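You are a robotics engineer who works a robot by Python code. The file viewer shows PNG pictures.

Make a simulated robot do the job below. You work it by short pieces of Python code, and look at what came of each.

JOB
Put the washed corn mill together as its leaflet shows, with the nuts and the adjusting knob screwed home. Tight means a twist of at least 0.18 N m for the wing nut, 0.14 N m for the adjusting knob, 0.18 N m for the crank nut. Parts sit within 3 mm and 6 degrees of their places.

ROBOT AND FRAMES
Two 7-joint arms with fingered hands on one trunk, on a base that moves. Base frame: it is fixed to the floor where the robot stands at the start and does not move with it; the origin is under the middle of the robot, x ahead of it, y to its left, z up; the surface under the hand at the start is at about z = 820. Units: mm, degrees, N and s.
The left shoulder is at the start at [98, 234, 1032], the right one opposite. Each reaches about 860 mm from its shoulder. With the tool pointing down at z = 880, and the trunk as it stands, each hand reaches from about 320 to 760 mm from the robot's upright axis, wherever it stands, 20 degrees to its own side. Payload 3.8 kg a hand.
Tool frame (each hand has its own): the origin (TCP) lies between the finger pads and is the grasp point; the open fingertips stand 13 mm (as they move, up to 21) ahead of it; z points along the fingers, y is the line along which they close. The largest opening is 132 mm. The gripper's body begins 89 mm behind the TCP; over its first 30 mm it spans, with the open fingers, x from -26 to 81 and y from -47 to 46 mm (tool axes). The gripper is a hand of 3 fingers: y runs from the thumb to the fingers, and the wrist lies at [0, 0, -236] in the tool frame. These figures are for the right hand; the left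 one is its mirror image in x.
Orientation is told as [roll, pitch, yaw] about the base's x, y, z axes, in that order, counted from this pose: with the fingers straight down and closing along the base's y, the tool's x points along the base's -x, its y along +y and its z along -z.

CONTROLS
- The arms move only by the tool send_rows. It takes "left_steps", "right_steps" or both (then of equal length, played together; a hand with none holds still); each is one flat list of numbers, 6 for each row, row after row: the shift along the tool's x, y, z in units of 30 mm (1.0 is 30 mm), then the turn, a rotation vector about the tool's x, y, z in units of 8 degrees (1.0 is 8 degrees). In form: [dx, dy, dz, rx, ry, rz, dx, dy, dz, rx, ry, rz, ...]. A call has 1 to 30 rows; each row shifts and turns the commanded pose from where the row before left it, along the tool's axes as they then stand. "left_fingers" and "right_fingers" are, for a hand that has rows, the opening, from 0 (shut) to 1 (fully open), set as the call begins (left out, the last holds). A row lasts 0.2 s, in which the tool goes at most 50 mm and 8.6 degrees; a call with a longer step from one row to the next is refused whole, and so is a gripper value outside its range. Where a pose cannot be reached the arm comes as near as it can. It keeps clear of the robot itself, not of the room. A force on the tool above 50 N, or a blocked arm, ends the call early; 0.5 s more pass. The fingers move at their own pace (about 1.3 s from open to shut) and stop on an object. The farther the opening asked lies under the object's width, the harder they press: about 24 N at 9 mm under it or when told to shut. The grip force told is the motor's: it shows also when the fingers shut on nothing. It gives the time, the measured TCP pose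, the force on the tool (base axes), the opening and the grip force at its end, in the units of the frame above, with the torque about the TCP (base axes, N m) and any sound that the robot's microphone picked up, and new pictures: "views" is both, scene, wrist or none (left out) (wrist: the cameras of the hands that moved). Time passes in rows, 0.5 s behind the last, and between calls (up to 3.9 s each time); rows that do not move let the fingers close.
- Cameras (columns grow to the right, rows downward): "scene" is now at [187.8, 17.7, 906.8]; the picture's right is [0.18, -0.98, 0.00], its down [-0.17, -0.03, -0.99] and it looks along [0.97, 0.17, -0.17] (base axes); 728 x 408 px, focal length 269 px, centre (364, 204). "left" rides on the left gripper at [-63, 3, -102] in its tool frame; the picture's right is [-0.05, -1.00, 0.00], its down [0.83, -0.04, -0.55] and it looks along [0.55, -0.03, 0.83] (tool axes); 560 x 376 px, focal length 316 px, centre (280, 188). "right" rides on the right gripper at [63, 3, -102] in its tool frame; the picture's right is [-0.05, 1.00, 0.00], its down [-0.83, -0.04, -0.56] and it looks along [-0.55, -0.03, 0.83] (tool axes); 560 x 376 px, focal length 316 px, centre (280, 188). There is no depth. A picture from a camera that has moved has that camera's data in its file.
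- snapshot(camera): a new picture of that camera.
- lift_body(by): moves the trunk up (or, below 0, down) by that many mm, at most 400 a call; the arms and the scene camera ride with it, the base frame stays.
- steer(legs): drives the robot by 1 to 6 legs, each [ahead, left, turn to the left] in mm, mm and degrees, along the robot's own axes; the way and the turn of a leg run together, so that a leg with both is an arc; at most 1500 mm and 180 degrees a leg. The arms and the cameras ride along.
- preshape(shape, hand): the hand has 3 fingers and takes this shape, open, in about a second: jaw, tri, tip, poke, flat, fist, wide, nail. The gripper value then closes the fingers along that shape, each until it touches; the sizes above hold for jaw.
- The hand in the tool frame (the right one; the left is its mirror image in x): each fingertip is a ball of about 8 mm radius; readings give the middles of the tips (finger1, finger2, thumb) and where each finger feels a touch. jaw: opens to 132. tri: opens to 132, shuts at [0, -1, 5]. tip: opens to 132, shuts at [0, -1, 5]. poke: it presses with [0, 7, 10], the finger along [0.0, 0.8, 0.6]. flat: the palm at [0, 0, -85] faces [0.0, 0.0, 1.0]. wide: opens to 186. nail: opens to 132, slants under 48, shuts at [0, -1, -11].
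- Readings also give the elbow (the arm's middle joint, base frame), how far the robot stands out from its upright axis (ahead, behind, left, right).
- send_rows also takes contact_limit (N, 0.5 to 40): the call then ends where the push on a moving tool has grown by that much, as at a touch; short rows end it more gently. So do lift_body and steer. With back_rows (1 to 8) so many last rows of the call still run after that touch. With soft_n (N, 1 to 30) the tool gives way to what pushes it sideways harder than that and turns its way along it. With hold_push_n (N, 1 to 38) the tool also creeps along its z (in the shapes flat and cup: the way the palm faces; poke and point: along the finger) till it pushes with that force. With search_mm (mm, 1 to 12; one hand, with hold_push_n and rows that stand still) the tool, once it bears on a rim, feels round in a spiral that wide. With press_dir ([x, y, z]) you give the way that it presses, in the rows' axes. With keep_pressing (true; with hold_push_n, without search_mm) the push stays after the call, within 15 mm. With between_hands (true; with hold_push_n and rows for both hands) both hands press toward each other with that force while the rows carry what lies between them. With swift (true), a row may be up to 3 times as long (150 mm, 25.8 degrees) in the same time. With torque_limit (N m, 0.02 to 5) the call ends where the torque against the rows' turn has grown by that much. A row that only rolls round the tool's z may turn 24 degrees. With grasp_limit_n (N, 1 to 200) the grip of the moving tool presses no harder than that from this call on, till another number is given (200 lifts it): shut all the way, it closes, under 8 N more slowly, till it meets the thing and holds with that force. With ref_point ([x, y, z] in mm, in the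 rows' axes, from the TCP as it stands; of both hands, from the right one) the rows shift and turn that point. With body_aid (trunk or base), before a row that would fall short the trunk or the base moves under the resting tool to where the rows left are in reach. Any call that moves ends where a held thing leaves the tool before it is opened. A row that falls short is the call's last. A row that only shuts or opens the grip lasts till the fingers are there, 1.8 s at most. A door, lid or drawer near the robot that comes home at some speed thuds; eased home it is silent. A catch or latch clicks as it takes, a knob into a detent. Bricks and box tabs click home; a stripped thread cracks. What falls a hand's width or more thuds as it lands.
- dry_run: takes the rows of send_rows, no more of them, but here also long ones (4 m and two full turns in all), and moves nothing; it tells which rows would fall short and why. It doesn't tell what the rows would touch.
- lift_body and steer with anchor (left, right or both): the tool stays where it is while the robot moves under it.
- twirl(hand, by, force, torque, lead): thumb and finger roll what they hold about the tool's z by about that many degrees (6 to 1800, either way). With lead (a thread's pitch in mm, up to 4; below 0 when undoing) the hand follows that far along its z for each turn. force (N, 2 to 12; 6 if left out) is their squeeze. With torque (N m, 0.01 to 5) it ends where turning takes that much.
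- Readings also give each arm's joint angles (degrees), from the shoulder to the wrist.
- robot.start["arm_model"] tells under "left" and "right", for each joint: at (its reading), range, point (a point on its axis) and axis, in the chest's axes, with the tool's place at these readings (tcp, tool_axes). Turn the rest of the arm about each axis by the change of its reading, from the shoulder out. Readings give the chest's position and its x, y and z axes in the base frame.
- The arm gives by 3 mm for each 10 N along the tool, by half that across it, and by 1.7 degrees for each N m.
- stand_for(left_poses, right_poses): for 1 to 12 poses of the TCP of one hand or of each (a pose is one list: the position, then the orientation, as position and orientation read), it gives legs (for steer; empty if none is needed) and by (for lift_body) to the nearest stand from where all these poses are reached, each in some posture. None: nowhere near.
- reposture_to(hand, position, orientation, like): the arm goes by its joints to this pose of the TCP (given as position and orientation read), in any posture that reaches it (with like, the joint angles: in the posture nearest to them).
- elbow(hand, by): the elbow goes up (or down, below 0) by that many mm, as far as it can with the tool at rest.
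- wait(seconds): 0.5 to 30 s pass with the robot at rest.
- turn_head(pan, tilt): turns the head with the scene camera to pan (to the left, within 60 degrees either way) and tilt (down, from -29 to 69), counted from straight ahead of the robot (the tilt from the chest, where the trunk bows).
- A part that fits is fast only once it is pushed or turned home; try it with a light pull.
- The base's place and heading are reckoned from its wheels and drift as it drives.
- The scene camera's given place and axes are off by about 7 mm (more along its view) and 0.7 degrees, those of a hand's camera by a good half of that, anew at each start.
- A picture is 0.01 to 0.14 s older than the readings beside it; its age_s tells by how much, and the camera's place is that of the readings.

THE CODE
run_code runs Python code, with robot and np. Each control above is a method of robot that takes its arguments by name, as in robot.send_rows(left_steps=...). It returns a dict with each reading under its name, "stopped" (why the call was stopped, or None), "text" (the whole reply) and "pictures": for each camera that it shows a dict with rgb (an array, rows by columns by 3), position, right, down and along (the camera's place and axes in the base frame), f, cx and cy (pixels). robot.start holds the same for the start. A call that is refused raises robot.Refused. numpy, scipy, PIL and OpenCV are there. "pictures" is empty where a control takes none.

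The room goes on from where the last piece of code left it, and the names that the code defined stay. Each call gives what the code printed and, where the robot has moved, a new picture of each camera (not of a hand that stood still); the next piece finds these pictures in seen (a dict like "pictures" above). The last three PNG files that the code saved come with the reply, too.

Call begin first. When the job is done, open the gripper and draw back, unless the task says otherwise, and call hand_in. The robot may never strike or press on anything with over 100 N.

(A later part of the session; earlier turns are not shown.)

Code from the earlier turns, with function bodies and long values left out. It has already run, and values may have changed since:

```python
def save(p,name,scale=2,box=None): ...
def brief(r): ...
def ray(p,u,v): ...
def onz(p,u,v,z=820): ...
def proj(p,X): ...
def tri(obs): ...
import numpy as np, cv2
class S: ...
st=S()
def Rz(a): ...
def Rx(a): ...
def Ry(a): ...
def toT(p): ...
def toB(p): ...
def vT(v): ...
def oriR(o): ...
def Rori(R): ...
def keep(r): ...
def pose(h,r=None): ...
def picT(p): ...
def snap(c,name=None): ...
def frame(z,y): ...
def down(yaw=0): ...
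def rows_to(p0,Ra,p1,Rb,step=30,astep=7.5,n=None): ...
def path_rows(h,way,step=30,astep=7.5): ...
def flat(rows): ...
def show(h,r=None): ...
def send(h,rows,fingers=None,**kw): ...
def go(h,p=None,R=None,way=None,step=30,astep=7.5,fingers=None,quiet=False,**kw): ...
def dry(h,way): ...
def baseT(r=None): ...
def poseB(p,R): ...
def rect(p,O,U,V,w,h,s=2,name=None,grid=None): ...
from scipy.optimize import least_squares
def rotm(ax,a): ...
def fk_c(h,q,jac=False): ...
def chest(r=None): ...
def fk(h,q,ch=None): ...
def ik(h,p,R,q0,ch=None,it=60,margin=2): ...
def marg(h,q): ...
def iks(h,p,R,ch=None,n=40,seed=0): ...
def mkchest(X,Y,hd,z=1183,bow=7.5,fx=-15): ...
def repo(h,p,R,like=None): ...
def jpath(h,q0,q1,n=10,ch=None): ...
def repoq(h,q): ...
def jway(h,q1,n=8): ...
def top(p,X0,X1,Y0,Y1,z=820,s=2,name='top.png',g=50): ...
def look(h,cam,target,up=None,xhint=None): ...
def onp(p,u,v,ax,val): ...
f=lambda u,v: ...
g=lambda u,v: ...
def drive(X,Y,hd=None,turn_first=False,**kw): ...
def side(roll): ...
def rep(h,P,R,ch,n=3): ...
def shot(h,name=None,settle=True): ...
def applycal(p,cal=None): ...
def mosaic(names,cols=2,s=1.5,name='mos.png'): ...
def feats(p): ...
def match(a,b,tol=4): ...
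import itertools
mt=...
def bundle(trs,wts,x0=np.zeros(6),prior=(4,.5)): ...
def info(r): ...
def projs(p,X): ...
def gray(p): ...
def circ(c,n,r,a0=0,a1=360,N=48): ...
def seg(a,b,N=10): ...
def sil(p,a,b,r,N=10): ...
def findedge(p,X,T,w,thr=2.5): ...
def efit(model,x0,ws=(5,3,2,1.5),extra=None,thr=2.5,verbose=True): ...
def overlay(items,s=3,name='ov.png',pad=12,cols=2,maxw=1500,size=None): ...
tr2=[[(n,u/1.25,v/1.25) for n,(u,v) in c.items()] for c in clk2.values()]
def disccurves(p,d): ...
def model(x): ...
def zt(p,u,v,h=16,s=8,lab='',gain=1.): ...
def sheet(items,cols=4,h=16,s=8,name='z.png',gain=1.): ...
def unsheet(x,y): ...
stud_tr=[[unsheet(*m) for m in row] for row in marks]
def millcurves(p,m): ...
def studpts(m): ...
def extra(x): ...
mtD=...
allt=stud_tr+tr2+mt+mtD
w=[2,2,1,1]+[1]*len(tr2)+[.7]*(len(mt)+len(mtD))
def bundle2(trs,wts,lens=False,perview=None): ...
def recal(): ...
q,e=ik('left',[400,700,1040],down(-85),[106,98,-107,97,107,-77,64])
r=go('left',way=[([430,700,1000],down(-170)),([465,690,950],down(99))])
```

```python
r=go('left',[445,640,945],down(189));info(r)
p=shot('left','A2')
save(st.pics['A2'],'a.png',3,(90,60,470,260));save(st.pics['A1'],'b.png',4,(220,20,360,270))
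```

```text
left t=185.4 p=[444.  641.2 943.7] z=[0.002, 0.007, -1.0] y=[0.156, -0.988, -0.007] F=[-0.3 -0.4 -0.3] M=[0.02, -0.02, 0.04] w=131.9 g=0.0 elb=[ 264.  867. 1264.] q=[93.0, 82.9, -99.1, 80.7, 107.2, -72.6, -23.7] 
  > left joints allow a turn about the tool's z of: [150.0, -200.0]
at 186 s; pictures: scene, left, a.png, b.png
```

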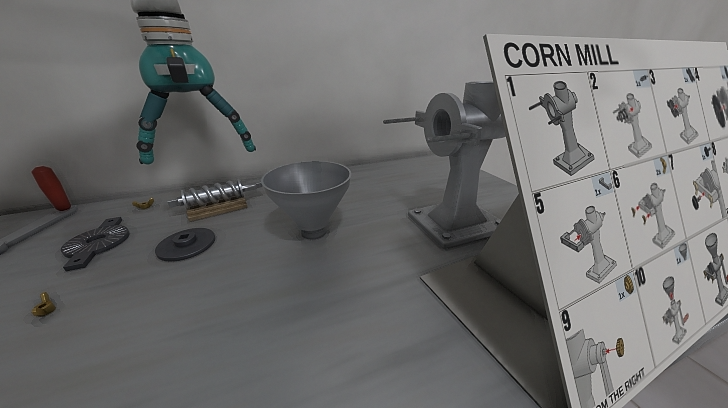

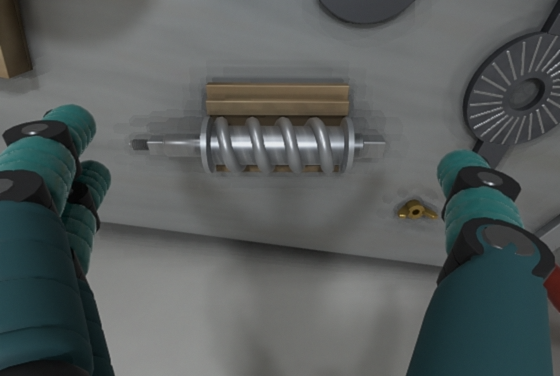

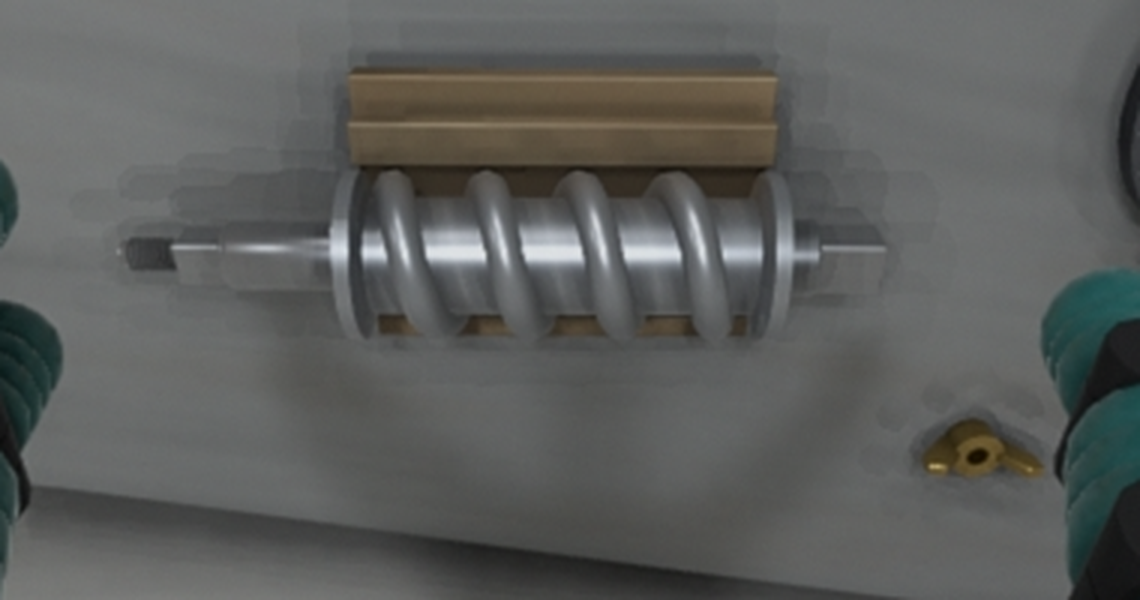

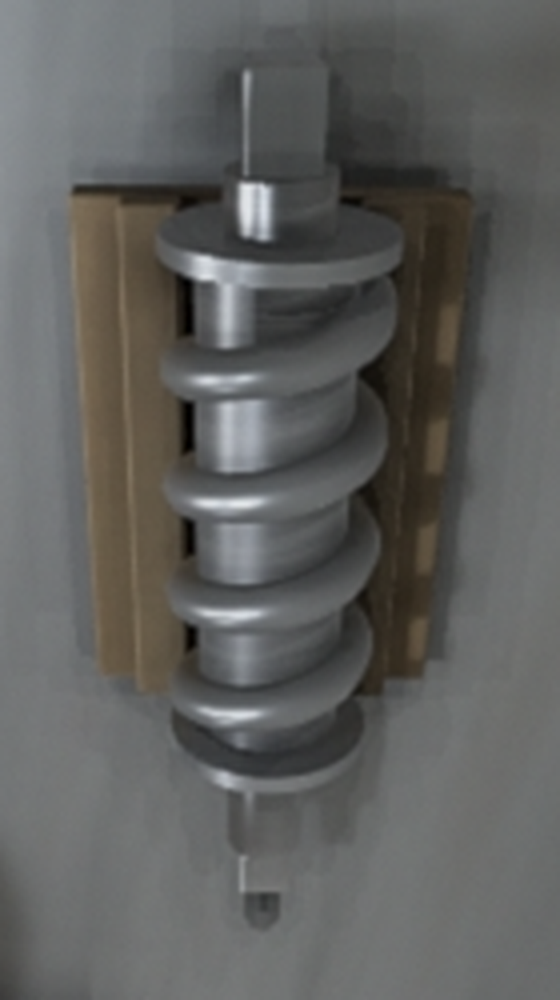

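```python
A1,A2=st.pics['A1'],st.pics['A2']
fa=lambda u,v:(A2,90+u/3,60+v/3);fb=lambda u,v:(A1,220+u/4,20+v/4)
pts={}
for n,a,b in [('sq end',(884,247),(243,68)),('sq front',(174,245),(241,890)),('rear collar',(772,254),(280,240)),('front collar',(352,254),(267,735)),('cradle rail',(777,125),(118,204)),('cradle base',(777,77),(72,195)),('tip',(123,254),(261,915))]:
    X,e=tri([fa(*a),fb(*b)]);pts[n]=X;print(n,X,e)
d=pts['rear collar']-pts['front collar'];print(np.linalg.norm(d),np.degrees(np.arctan2(-d[0],d[1])))
d=pts['sq end']-pts['sq front'];print(np.linalg.norm(d),np.degrees(np.arctan2(-d[0],d[1])))
print('collar dia',(403-156)/4/316.4*((pts['rear collar']-A1['position'])@A1['along']),'core',(360-195)/4/316.4*(((pts['rear collar']*.75+pts['front collar']*.25)-A1['position'])@A1['along']),'sq',(328-243)/4/316.4*((pts['sq end']-A1['position'])@A1['along']))
```

```text
sq end [461.6 722.2 851.4] [array([ 0.1, -0. ]), array([0.1, 0.1])]
sq front [493.5 564.8 851.8] [array([-0.5,  0.7]), array([-0.4, -0.6])]
rear collar [471.5 699.  846.6] [array([-1.2,  1.2]), array([-1.3, -1.4])]
front collar [490.6 603.4 847.1] [array([-0.8,  1.1]), array([-0.8, -0.9])]
cradle rail [445.5 694.9 831.9] [array([-0.3,  0.3]), array([-0.4, -0.4])]
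cradle base [436.9 693.2 825. ] [array([-0.6,  0.7]), array([-0.7, -0.6])]
tip [501.3 551.2 844.9] [array([ 0.1, -0.1]), array([0.1, 0.1])]
97.45315251925011 11.278837860641387
160.5361617708817 11.46564100795483
collar dia 39.14262686922746 core 27.902242876708307 sq 12.278621528719633
at 186 s; pictures: none, as the robot has not moved
```

```python
ay=11.4;ad=Rz(ay)@np.array([0,-1.,0]);A0=np.array([471.8,699,846.])
G=A0+30*ad;Ra=down(90+ay)
r=go('left',G+[0,0,70],Ra,fingers=0.47)
r=send('left',[[0]*6]*2,fingers=0.47);print(r['left_fingertips'],r['left_gripper_width'])
r=go('left',G+[0,0,30],Ra)
p=shot('left','A3')
P,R=pose('left')
def tips(h,r=None):
    r=r or st.last;P,R=pose(h,r);return P+np.array(r[h+'_fingertips'])@R.T
def ballc(p,c,r=8,N=20):
    n=c-p['position'];return circ(c,n,r,N=N)
it=[(p,*seg(A0-25*ad,A0+150*ad,30)),(p,*circ(A0,ad,19.5,N=30)),(p,*circ(A0+97.5*ad,ad,19.5,N=30))]+[(p,*ballc(p,c)) for c in tips('left')]
overlay(it,s=4,cols=1,size=900,pad=30)
```

```text
left t=188.8 p=[479.1 670.2 916. ] z=[0.003, -0.007, -1.0] y=[-0.981, -0.194, -0.002] F=[-0.  -0.8 -0.7] M=[-0.03, -0.0, 0.01] w=61.5 g=0.1 elb=[ 270.  871. 1242.] q=[86.0, 81.8, -95.6, 71.7, 108.1, -70.8, -120.3] 
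[[-12.5, 39.3, 5.0], [12.0, 38.7, 4.9], [0.0, -39.9, 4.8]] 61.5
left t=190.1 p=[477.9 669.3 876.9] z=[0.001, -0.005, -1.0] y=[-0.98, -0.198, 0.0] F=[ 0.9  0.2 -0.7] M=[-0.03, 0.02, -0.01] w=61.5 g=0.1 elb=[ 269.  858. 1219.] q=[81.4, 79.4, -95.4, 70.3, 107.8, -66.6, -120.2]
at 191 s; pictures: scene, left, ov.png
```

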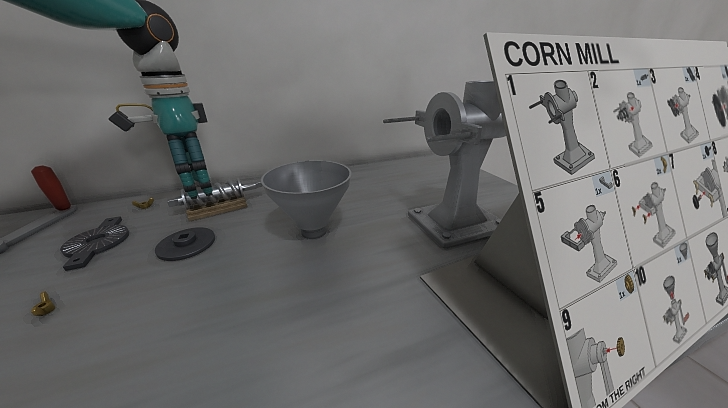

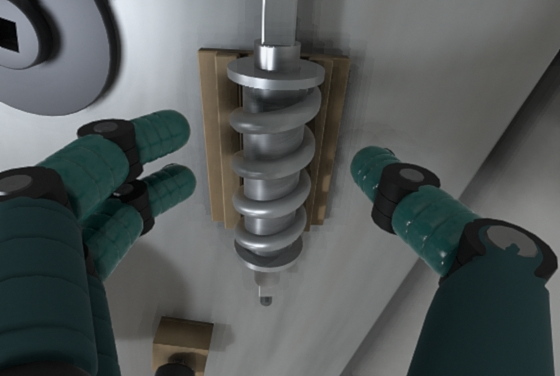

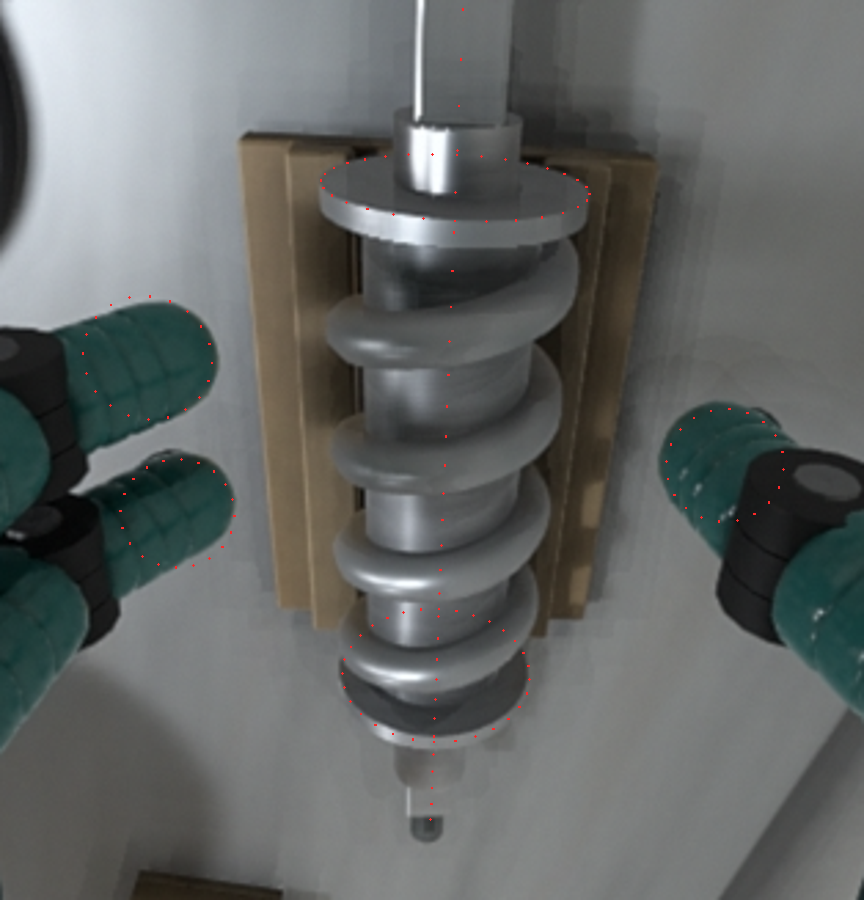

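```python
def meanF(h,s=1.0):
    r=keep(robot.wait(seconds=s));return vT(r[h+'_force']),vT(r[h+'_ft_torque'])
r=go('left',G+[0,0,2],Ra,step=6,contact_limit=4);info(r)
r=send('left',[[0]*6]*2,fingers=0,grasp_limit_n=200);show('left');info(r);print(r['left_fingertips'])
p0=shot('left','A4')
r=go('left',G+[0,0,18],Ra,step=4);info(r)
print(meanF('left'));p1=shot('left','A5',settle=False);mosaic(['A4','A5'],s=1.25)
```

```text
left t=192.2 p=[477.4 669.3 846.2] z=[-0.002, 0.003, -1.0] y=[-0.981, -0.196, 0.002] F=[-0.5 -0.2 -0.2] M=[-0.03, 0.04, 0.02] w=61.5 g=0.0 elb=[ 278.  855. 1208.] q=[78.3, 76.9, -95.2, 68.0, 107.5, -64.5, -120.7] 
  > left joints allow a turn about the tool's z of: [50.0, -300.0]
left t=194.0 p=[477.2 669.9 847.1] z=[-0.007, 0.006, -1.0] y=[-0.981, -0.196, 0.005] F=[-2.1 -0.6  0. ] M=[-0.03, 0.11, 0.0] w=33.9 g=23.8 elb=[ 276.  850. 1206.] q=[78.3, 76.8, -95.1, 67.9, 107.7, -64.7, -120.9] 
    left_touch [[-10.6, 23.9, 11.4], [12.1, 24.1, 11.8], [-0.2, -19.2, 4.1]]
  > left_mean force: [-0.61, 0.77, 0.18]
  > right_mean force: [-0.17, 0.03, -0.08]
  > left joints allow a turn about the tool's z of: [50.0, -300.0]
[[-12.4, 26.5, 6.3], [11.9, 26.0, 5.9], [-0.7, -23.8, 2.9]]
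left t=196.1 p=[478.4 669.5 864.3] z=[-0.0, 0.002, -1.0] y=[-0.98, -0.198, 0.0] F=[ 0.1  0.4 -6.7] M=[0.12, 0.05, 0.02] w=33.6 g=24.1 elb=[ 272.  856. 1216.] q=[80.5, 77.8, -96.8, 68.8, 108.4, -65.3, -120.7] 
    left_touch [[-11.3, 19.7, 3.9], [11.8, 19.3, 4.1], [-0.3, -18.1, 1.6]]
  > left joints allow a turn about the tool's z of: [50.0, -300.0]
(array([ 0.3,  0. , -6. ]), array([0.1, 0. , 0. ]))
at 197 s; pictures: scene, left, mos.png
```

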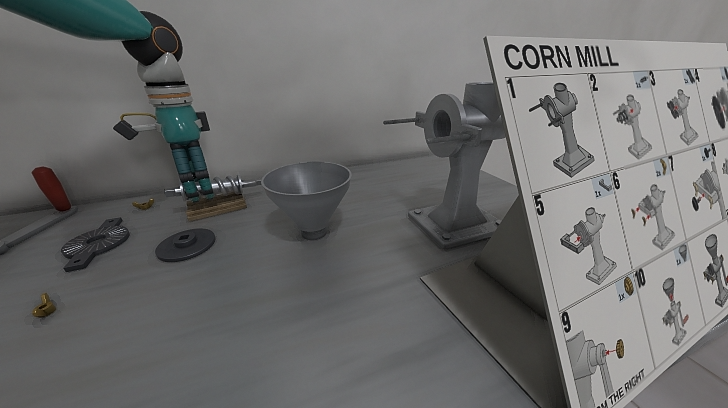

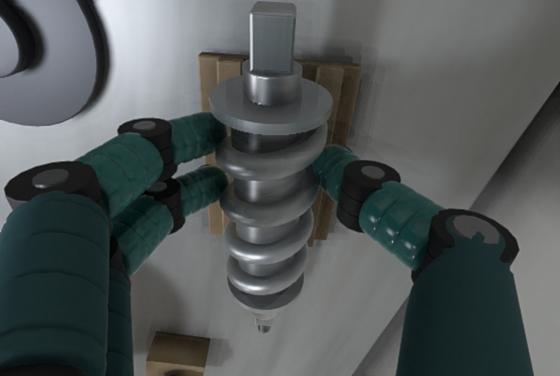

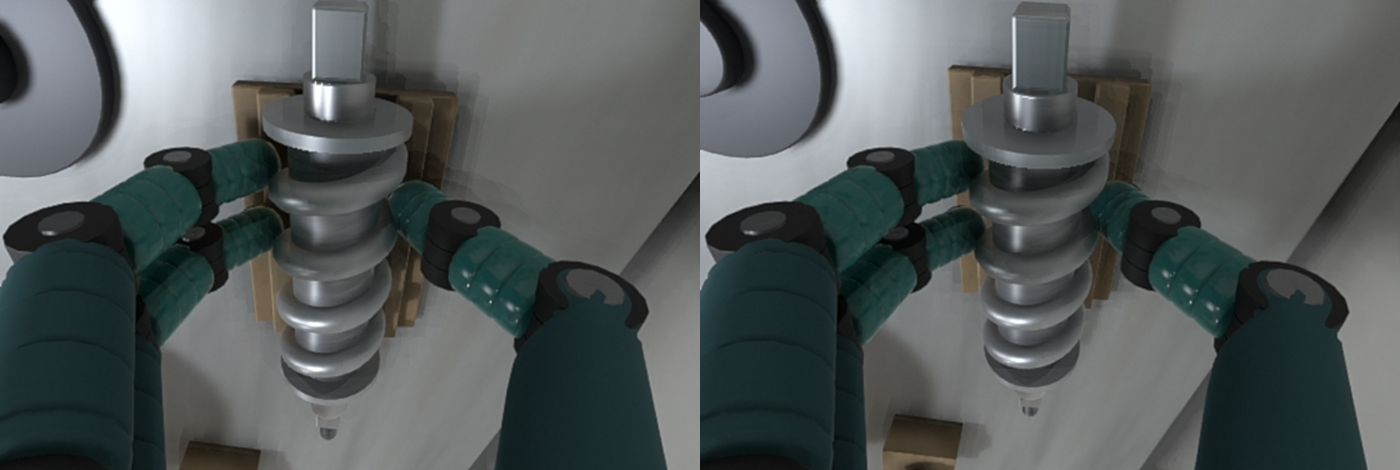

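```python
def toolpic(p):
    P,R=p['tool'];q=dict(p);q['position']=R.T@(p['position']-P)
    for k in ('right','down','along'): q[k]=R.T@p[k]
    return q
r=go('left',G+[0,0,30],Ra,step=4);print(meanF('left'));shot('left','A6',settle=False)
print(meanF('left',3));shot('left','A7',settle=False)
def augmodel(p):
    def m(x):
        c=np.array(x[:3]);a=Rz(x[3])@np.array([0,-np.cos(np.radians(x[4])),-np.sin(np.radians(x[4]))])
        return [(p,*circ(c,a,19.5,N=48)),(p,*circ(c+a*100.5,a,19.5,10,170,N=24))]
    return m
for n in ('A3','A4','A5','A6','A7'):
    p=st.pics[n];P,R=p['tool']
    x0=[*A0,ay,0] if n in('A3','A4') else [A0[0]+.5,A0[1],P[2]+4,ay,6]
    x=efit(augmodel(p),x0,ws=(6,4,2,1.5));print(n,x,'in tool',R.T@(x[:3]-P))
    if n=='A4': o=augmodel(p)(x)
overlay(o+augmodel(p)(x),s=4,size=900,pad=25)
```

```text
left t=198.2 p=[478.6 670.  876.7] z=[-0.0, 0.002, -1.0] y=[-0.98, -0.198, 0.0] F=[-0.1 -0.5 -5. ] M=[0.11, 0.04, -0.01] w=33.6 g=24.2 elb=[ 271.  857. 1222.] q=[81.5, 78.7, -96.3, 69.7, 108.1, -66.6, -120.4] 
    left_touch [[-11.1, 20.5, 3.9], [11.7, 20.1, 4.1], [0.5, -17.9, 2.0]]
(array([ 0.1,  0.1, -5.3]), array([0.1, 0.1, 0. ]))
(array([-0.3,  0.1, -5.8]), array([ 0.1,  0. , -0. ]))
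fit n 67 med 0.176
A3 [471.5 698.2 842.3  11.4   0.6] in tool [-29.9   0.2  34.5]
fit n 63 med 0.199
A4 [468.9 698.7 843.9  11.4   1. ] in tool [-29.8   2.5   3.5]
fit n 65 med 0.246
A5 [471.5 698.4 864.6  11.2   6.5] in tool [-30.    0.7  -0.7]
fit n 65 med 0.256
A6 [470.9 698.5 876.8  11.5   6.5] in tool [-29.3   2.   -0.4]
fit n 61 med 0.275
A7 [471.9 698.5 876.9  11.    7. ] in tool [-29.1   1.   -0.5]
at 202 s; pictures: scene, left, ov.png
```

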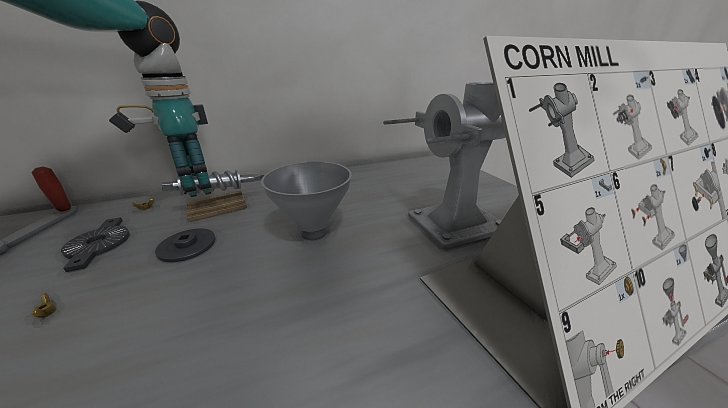

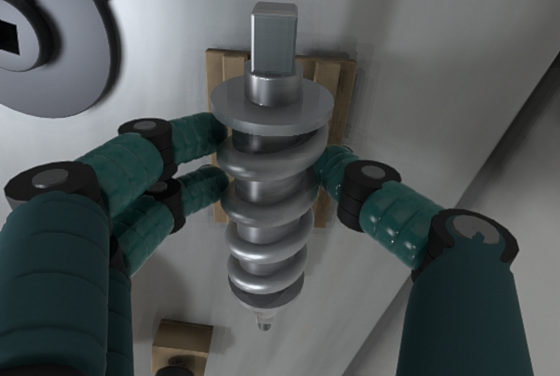

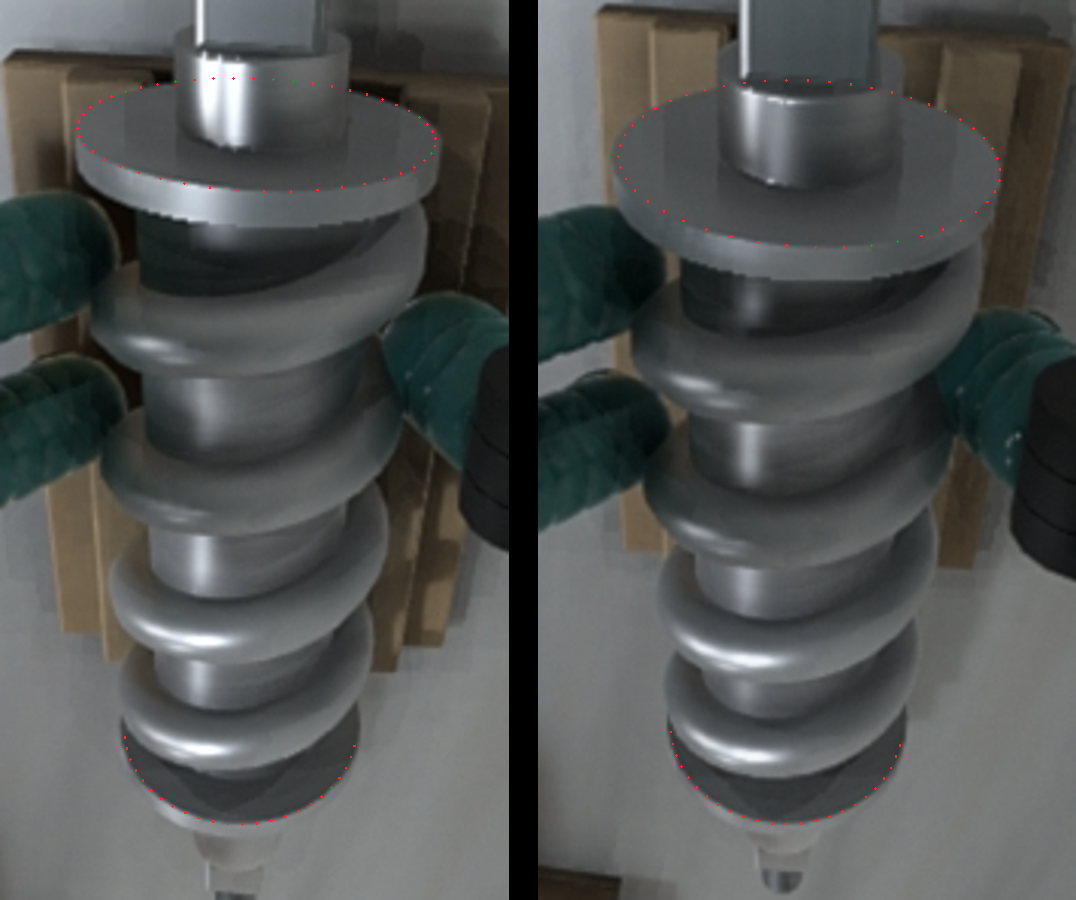

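```python
st.O=np.array([261.,307,990]);st.my=1.0
def mill(x=0,d=0,z=0): return st.O+Rz(st.my)@np.array([x,d,z],float)
ct=np.array([-29.3,1,-0.8]);Rm=down(90+st.my)@Ry(6.2)
def augTCP(D,dx=0,dz=0): return mill(dx,D,dz)-Rm@ct
r=go('left',way=[([470,670,1000],down(100)@Ry(3)),(augTCP(230,0,10),Rm),(augTCP(170),Rm)],step=15,astep=3);info(r)
p=shot('left','A8');sc=snap('scene','A8s')
x=efit(augmodel(p),[*mill(0,170),st.my,0],ws=(6,4,2,1.5));print(x,x[:3]-mill(0,170))
a=Rz(st.my)@[0,1,0]
overlay(augmodel(p)(x)+[(p,*circ(mill(),a,22)),(p,*circ(mill(),a,43)),(p,*seg(mill(58,0),mill(58,57))),(p,*seg(mill(-58,0),mill(-58,57)))],s=3,size=900,pad=25,cols=1)
save(sc,'a.png',4,(250,60,520,190))
```

```text
left t=209.7 p=[260.5 448.1 992.4] z=[0.004, -0.113, -0.994] y=[-1.0, -0.016, -0.002] F=[ 1.1  0.9 -6.6] M=[0.12, -0.02, -0.02] w=33.4 g=24.1 elb=[ 269.  768. 1278.] q=[100.7, 66.4, -90.3, 100.8, 102.1, -71.9, -81.4] 
    left_touch [[-10.9, 18.5, 3.8], [12.5, 19.8, 4.4], [-0.2, -19.4, 3.5]]
  > left joints allow a turn about the tool's z of: [90.0, -270.0]
fit n 65 med 0.129
[259.2 477.1 994.3   1.3   4.3] [1.1 0.1 4.3]
at 210 s; pictures: scene, left, ov.png, a.png
```

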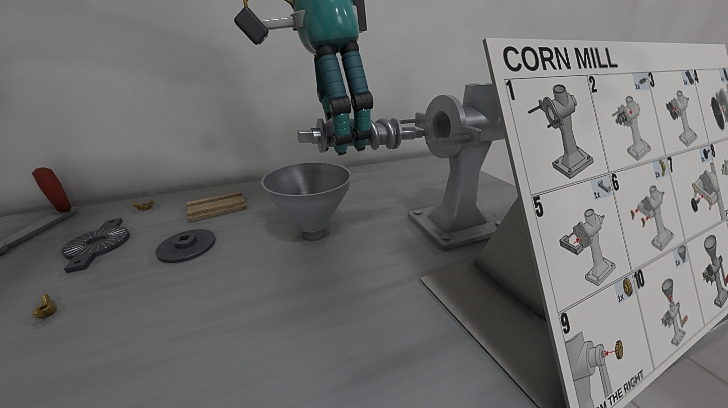

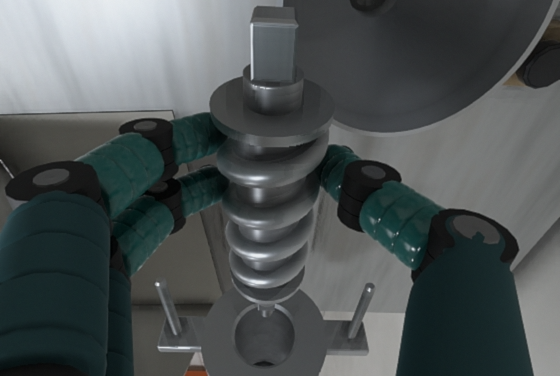

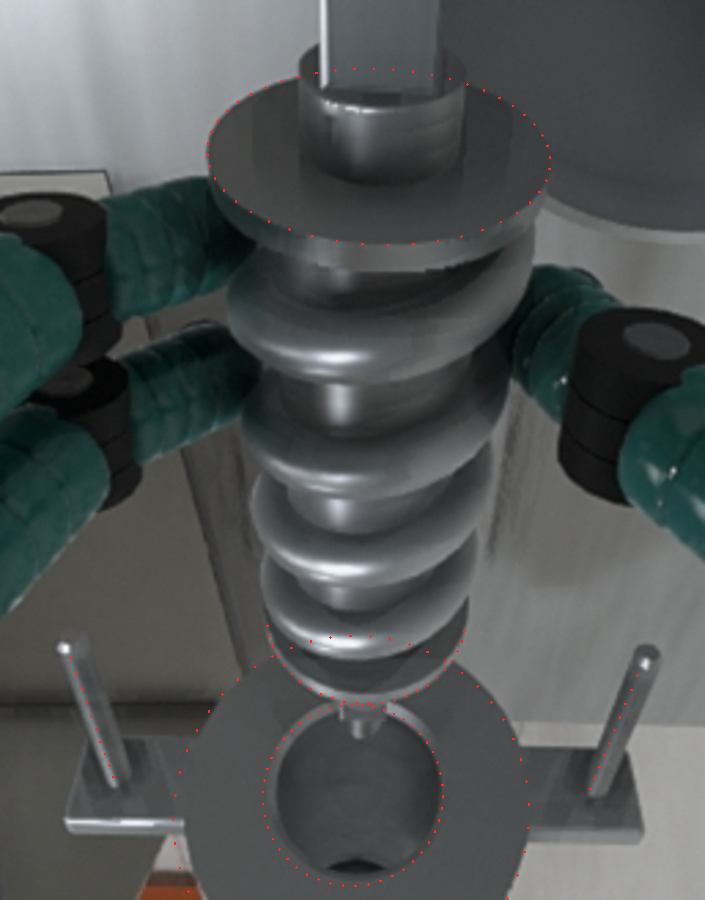

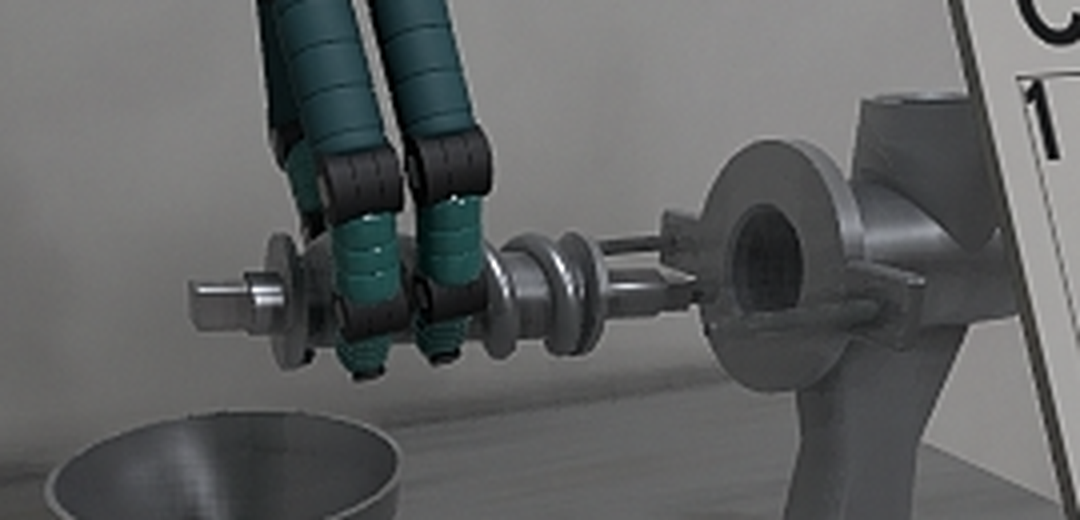

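```python
P,R=pose('left');Rm=down(90+st.my)@Ry(10)
r=go('left',P+Rz(st.my)@[0,-62,0]+[0,0,1],Rm,step=12,astep=3,contact_limit=4);info(r)
p=shot('left','A9');sc=snap('scene','A9s')
x=efit(augmodel(p),[*mill(1,108,4),st.my,0],ws=(6,4,2,1.5));print(x,x[:3]-mill(0,108))
save(p,'b.png',5,(170,220,370,376))
save(sc,'a.png',6,(330,75,520,180))
```

```text
left t=213.1 p=[261.  386.1 994. ] z=[0.002, -0.177, -0.984] y=[-1.0, -0.019, 0.002] F=[-0.4  0.5 -6.5] M=[0.13, -0.01, 0.0] w=33.3 g=23.8 elb=[ 261.  722. 1268.] q=[100.0, 57.9, -88.1, 90.8, 101.8, -70.5, -82.3] 
    left_touch [[-11.3, 19.8, 4.0], [12.1, 19.5, 4.1], [-0.2, -19.3, 3.1]]
  > left joints allow a turn about the tool's z of: [90.0, -260.0]
fit n 64 med 0.124
[258.9 415.4 994.    1.5   0.7] [-0.2  0.4  4. ]
at 214 s; pictures: scene, left, b.png, a.png
```

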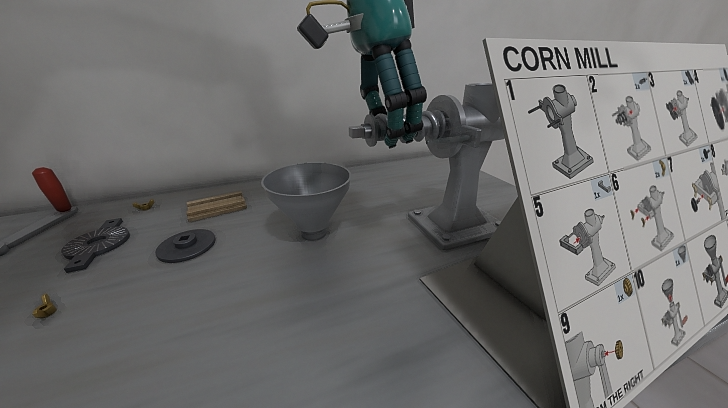

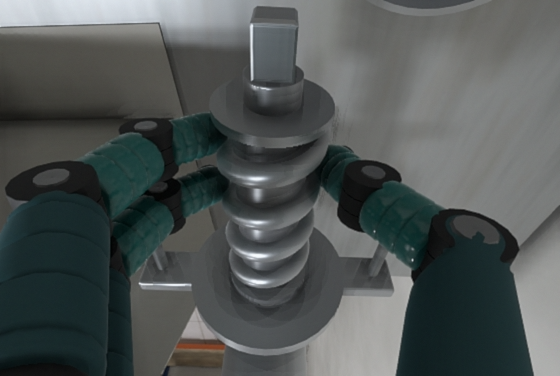

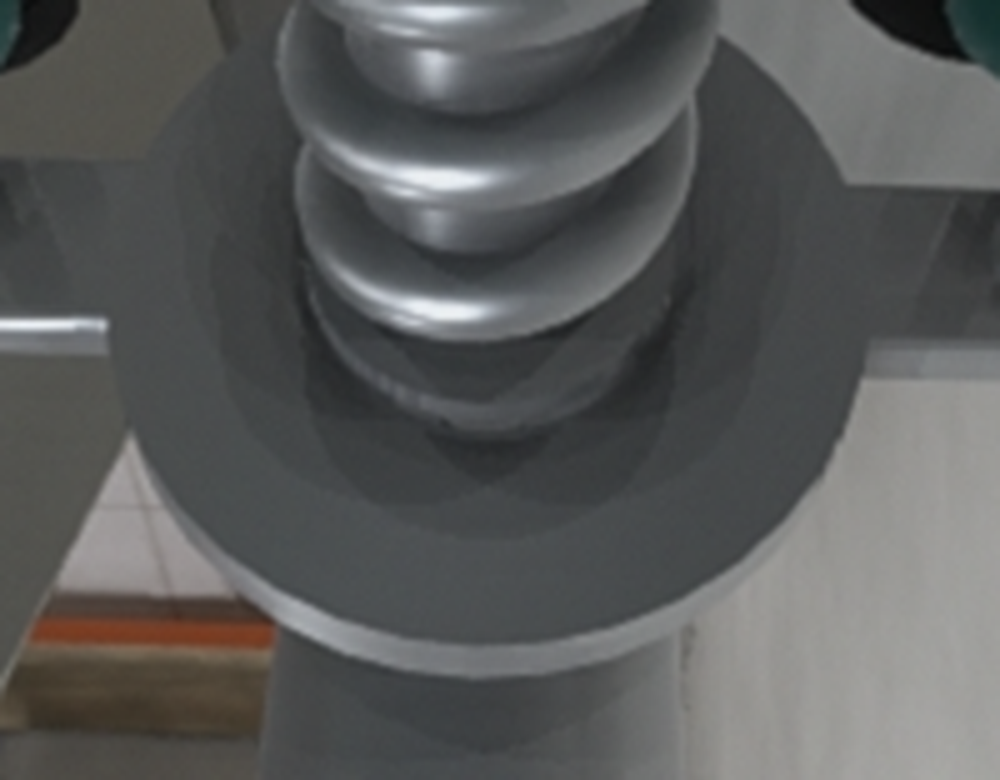

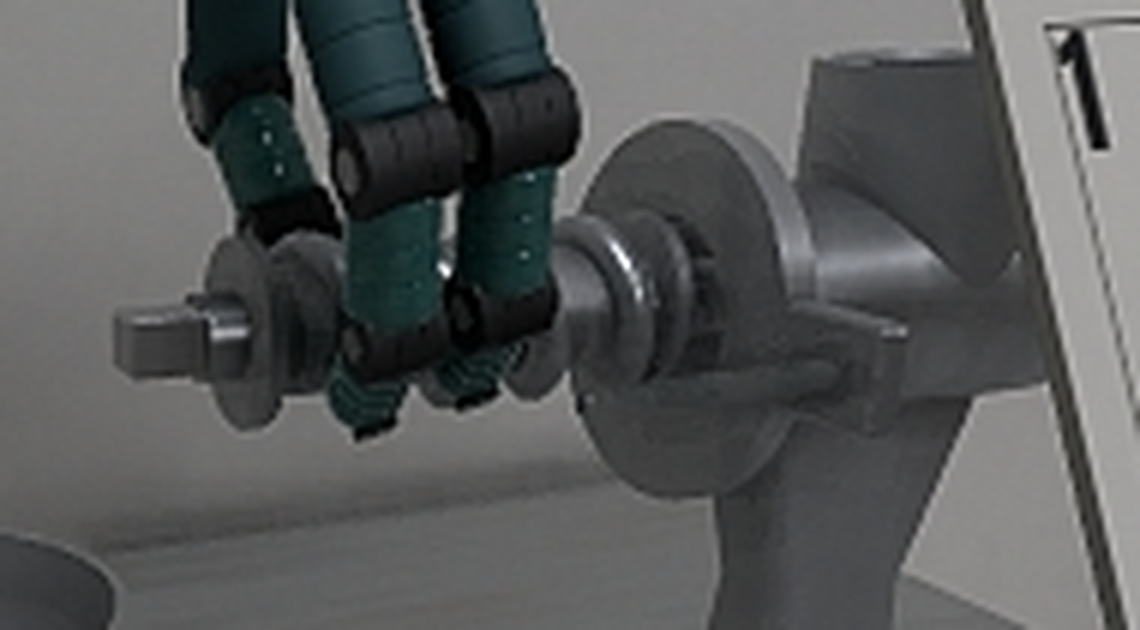

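```python
P,R=pose('left')
r=go('left',way=[(P+Rz(st.my)@[0,-5,-1.5],Rm),(P+Rz(st.my)@[0,-50,-2],Rm)],step=4,contact_limit=6);info(r)
print(meanF('left'));sc=snap('scene');save(sc,'a.png',6,(330,75,520,180))
```

```text
left t=216.8 p=[261.2 339.9 989.9] z=[0.003, -0.175, -0.985] y=[-1.0, -0.017, -0.0] F=[-0.4  3.6 -7.3] M=[0.03, -0.02, -0.05] w=33.0 g=24.1 elb=[ 252.  677. 1257.] q=[99.9, 49.1, -87.1, 79.2, 102.1, -72.0, -85.1] 
    left_touch [[-11.1, 18.3, 4.7], [12.1, 19.6, 4.7], [0.9, -19.0, 2.5]]
  > left joints allow a turn about the tool's z of: [80.0, -280.0]
(array([-0.6,  4.4, -9.4]), array([ 0.1, -0. , -0.1]))
at 218 s; pictures: scene, left, a.png
```

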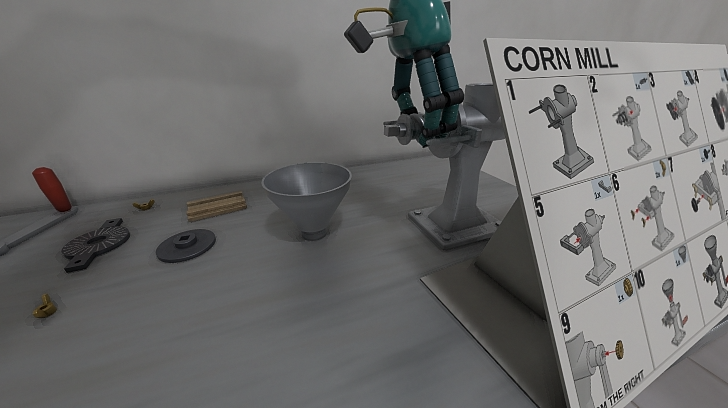

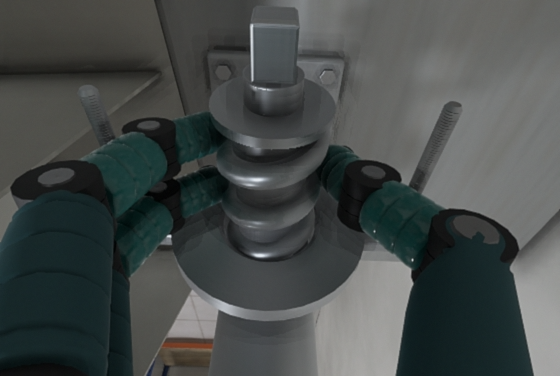

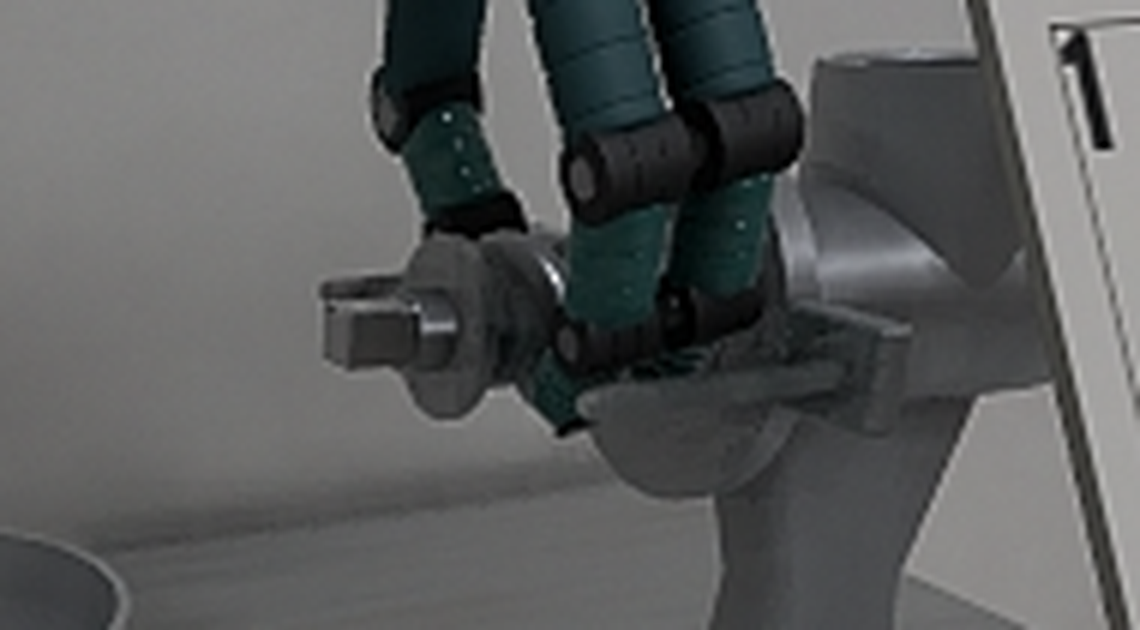

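```python
def rel(h,d,R=None,**kw):
    """shift from the commanded pose, table axes"""
    P,Rn=pose(h); return go(h,P+np.array(d,float),Rn if R is None else R,**kw)
r=rel('left',[0,0,-2]);print(meanF('left'))
r=rel('left',[0.1,-7,0],step=2,contact_limit=6);info(r);print(meanF('left'))
```

```text
left t=218.2 p=[261.2 337.5 989.3] z=[0.003, -0.175, -0.985] y=[-1.0, -0.017, -0.0] F=[ 1.9  1.3 -5.3] M=[0.05, -0.02, -0.01] w=33.0 g=23.9 elb=[ 250.  674. 1262.] q=[100.1, 48.8, -87.5, 78.9, 102.3, -71.7, -85.3] 
    left_touch [[-11.6, 18.7, 4.7], [11.6, 19.5, 4.8], [-0.3, -19.5, 3.2]]
(array([ 2.5,  0.2, -6. ]), array([ 0.,  0., -0.]))
left t=220.3 p=[261.6 331.1 988. ] z=[0.001, -0.174, -0.985] y=[-1.0, -0.015, 0.002] F=[ 1.2  2.6 -6.4] M=[0.03, 0.0, -0.04] w=32.7 g=24.0 elb=[ 247.  670. 1257.] q=[100.1, 47.5, -87.3, 76.9, 102.5, -72.1, -85.9] 
    left_touch [[-10.7, 19.0, 2.4], [12.2, 18.4, 3.9], [0.1, -20.0, 2.9]]
  > left joints allow a turn about the tool's z of: [80.0, -280.0]
(array([ 1.3,  3.4, -7.3]), array([ 0.,  0., -0.]))
at 221 s; pictures: scene, left
```

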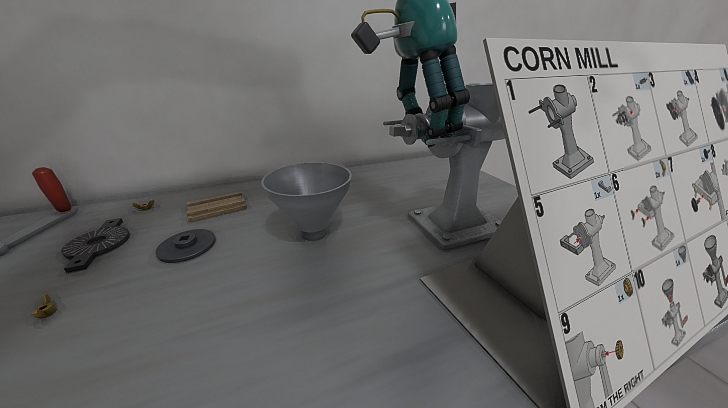

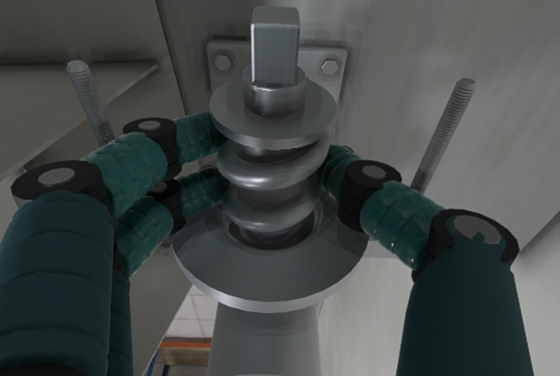

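```python
r=rel('left',[0,0,-3],step=1);print(meanF('left'))
r=send('left',[[0]*6]*2,fingers=0.38);show('left')
r=rel('left',[0,8,50],step=10,contact_limit=5);info(r)
r=keep(robot.preshape(shape='tip',hand='left'));print(r['left_fingertips'])
r=send('left',[[0]*6],fingers=0.25);print(r['left_fingertips'],r['left_gripper_width'])
sc=snap('scene');save(sc,'a.png',6,(330,45,520,180))
```

```text
left t=222.1 p=[260.6 328.3 987.6] z=[0.003, -0.175, -0.985] y=[-1.0, -0.017, -0.0] F=[ 0.9  1.2 -4. ] M=[-0.01, -0.04, 0.02] w=32.9 g=23.9 elb=[ 245.  670. 1258.] q=[99.9, 47.4, -87.3, 77.0, 102.3, -71.8, -85.7] 
    left_touch [[-10.9, 19.6, 2.8], [12.4, 19.3, 2.9], [-0.2, -17.6, 3.3]]
(array([ 0.6, -0.4, -2.1]), array([-0., -0.,  0.]))
left t=224.9 p=[261.5 328.8 986.7] z=[0.005, -0.174, -0.985] y=[-1.0, -0.018, -0.002] F=[ 1.2  1.  -0.4] M=[-0.02, -0.02, -0.02] w=49.6 g=0.1 elb=[ 249.  669. 1254.] q=[99.8, 47.3, -87.3, 76.9, 102.2, -71.8, -85.8] 
left t=227.5 p=[ 260.9  336.1 1037.6] z=[0.005, -0.175, -0.985] y=[-1.0, -0.018, -0.002] F=[-0.8 -0.1 -0.3] M=[0.01, -0.0, 0.04] w=49.6 g=0.1 elb=[ 246.  675. 1283.] q=[104.8, 50.3, -86.5, 78.1, 105.6, -76.0, -86.2] 
  > left joints allow a turn about the tool's z of: [80.0, -280.0]
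[[-12.5, 72.7, 6.7], [11.3, 72.7, 6.0], [-0.3, -74.4, 4.8]]
[[-11.4, 23.5, 5.1], [13.4, 23.5, 5.0], [0.5, -23.9, 3.8]] 32.8
at 231 s; pictures: scene, left, a.png
```

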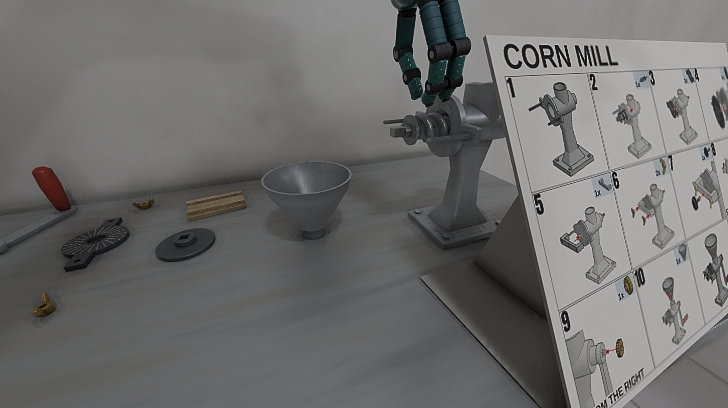

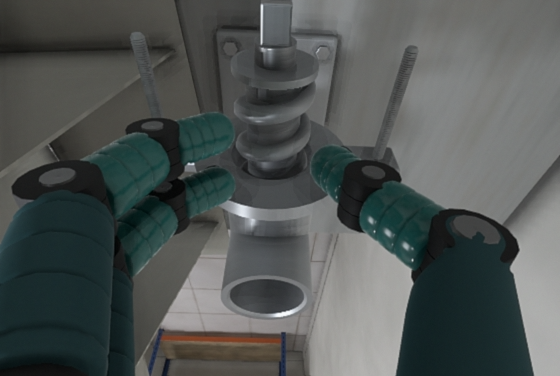

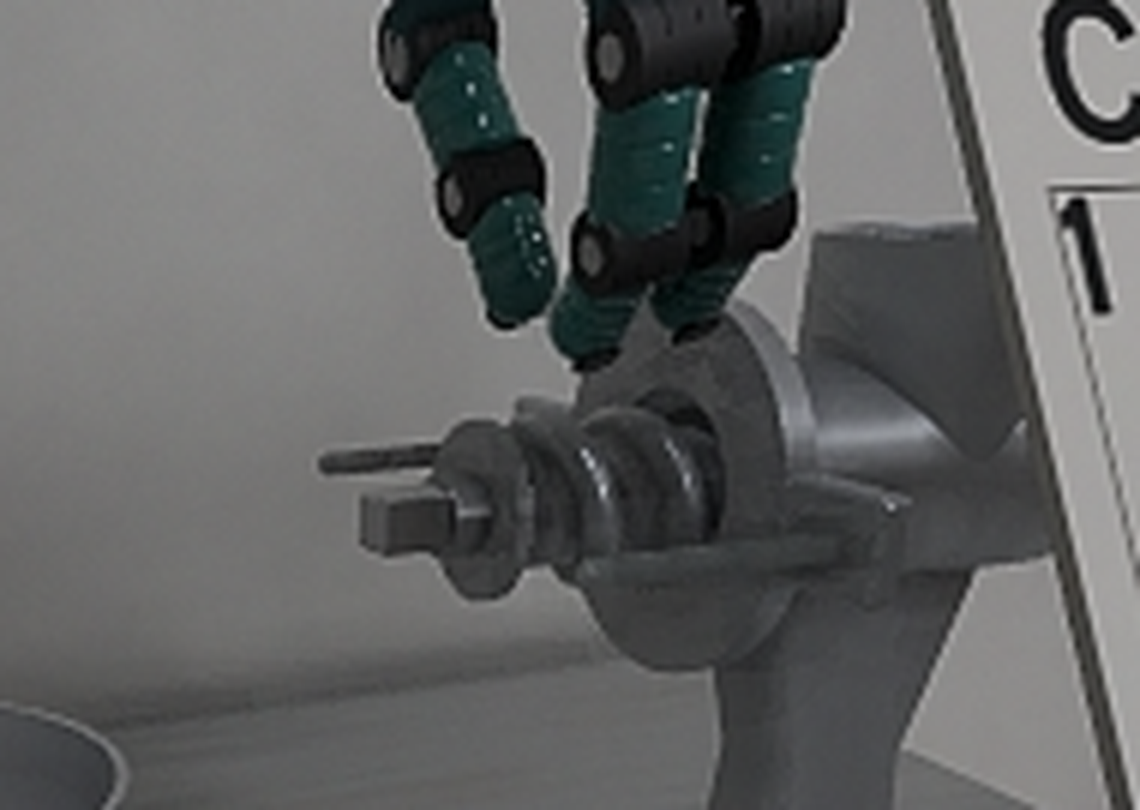

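```python
r=go('left',mill(3,112,45),Rm,fingers=0,grasp_limit_n=10)
r=send('left',[[0]*6],fingers=0);print(r['left_fingertips'])
ft=np.array(r['left_fingertips'][1]);
r=go('left',mill(0,98,-2)-Rm@ft,Rm,step=10,contact_limit=4)
sc=snap('scene');save(sc,'a.png',6,(330,45,520,180))
r=go('left',mill(0,22,-1)-Rm@ft,Rm,step=4,contact_limit=8);info(r);print(meanF('left'),tips('left')[1]-st.O)
sc=snap('scene');save(sc,'b.png',6,(330,45,520,180))
```

```text
left t=232.2 p=[ 261.5  420.8 1034.2] z=[-0.002, -0.169, -0.986] y=[-1.0, -0.017, 0.005] F=[ 1.2 -0.5  0.5] M=[-0.03, -0.01, 0.0] w=3.7 g=0.0 elb=[ 263.  761. 1294.] q=[103.9, 64.9, -87.8, 96.3, 105.3, -73.9, -83.2] 
[[-13.2, 4.5, 4.2], [12.4, 7.0, 5.4], [1.0, -4.6, 3.3]]
left t=235.0 p=[269.  417.7 992.3] z=[0.003, -0.172, -0.985] y=[-1.0, -0.016, 0.0] F=[0.8 0.1 1. ] M=[-0.02, -0.0, 0.02] w=0.0 g=9.9 elb=[ 266.  758. 1273.] q=[99.5, 63.6, -88.7, 96.2, 101.5, -69.6, -83.0] 
left t=240.1 p=[267.1 350.8 992.1] z=[0.001, -0.175, -0.985] y=[-1.0, -0.014, 0.002] F=[ 0.3  3.1 -0.2] M=[0.02, 0.0, -0.03] w=0.0 g=10.0 elb=[ 256.  691. 1261.] q=[99.7, 51.5, -86.9, 81.4, 101.9, -72.1, -85.4] STOP stopped in row 19 (left hand): the force on the tool changed by as much as was asked; the commanded pose now lies on the row's line, as far along as the tool got
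    left_touch [None, [12.4, 2.9, 4.0], None]
  > left joints allow a turn about the tool's z of: [80.0, -280.0]
  > stopped in row 19 (left hand): the force on the tool changed by as much as was asked; the commanded pose now lies on the row's line, as far along as the tool got
(array([ 0. ,  3.3, -0.9]), array([-0.,  0., -0.])) [ 1.3 30.9  0.2]
at 242 s; pictures: scene, left, a.png, b.png
```

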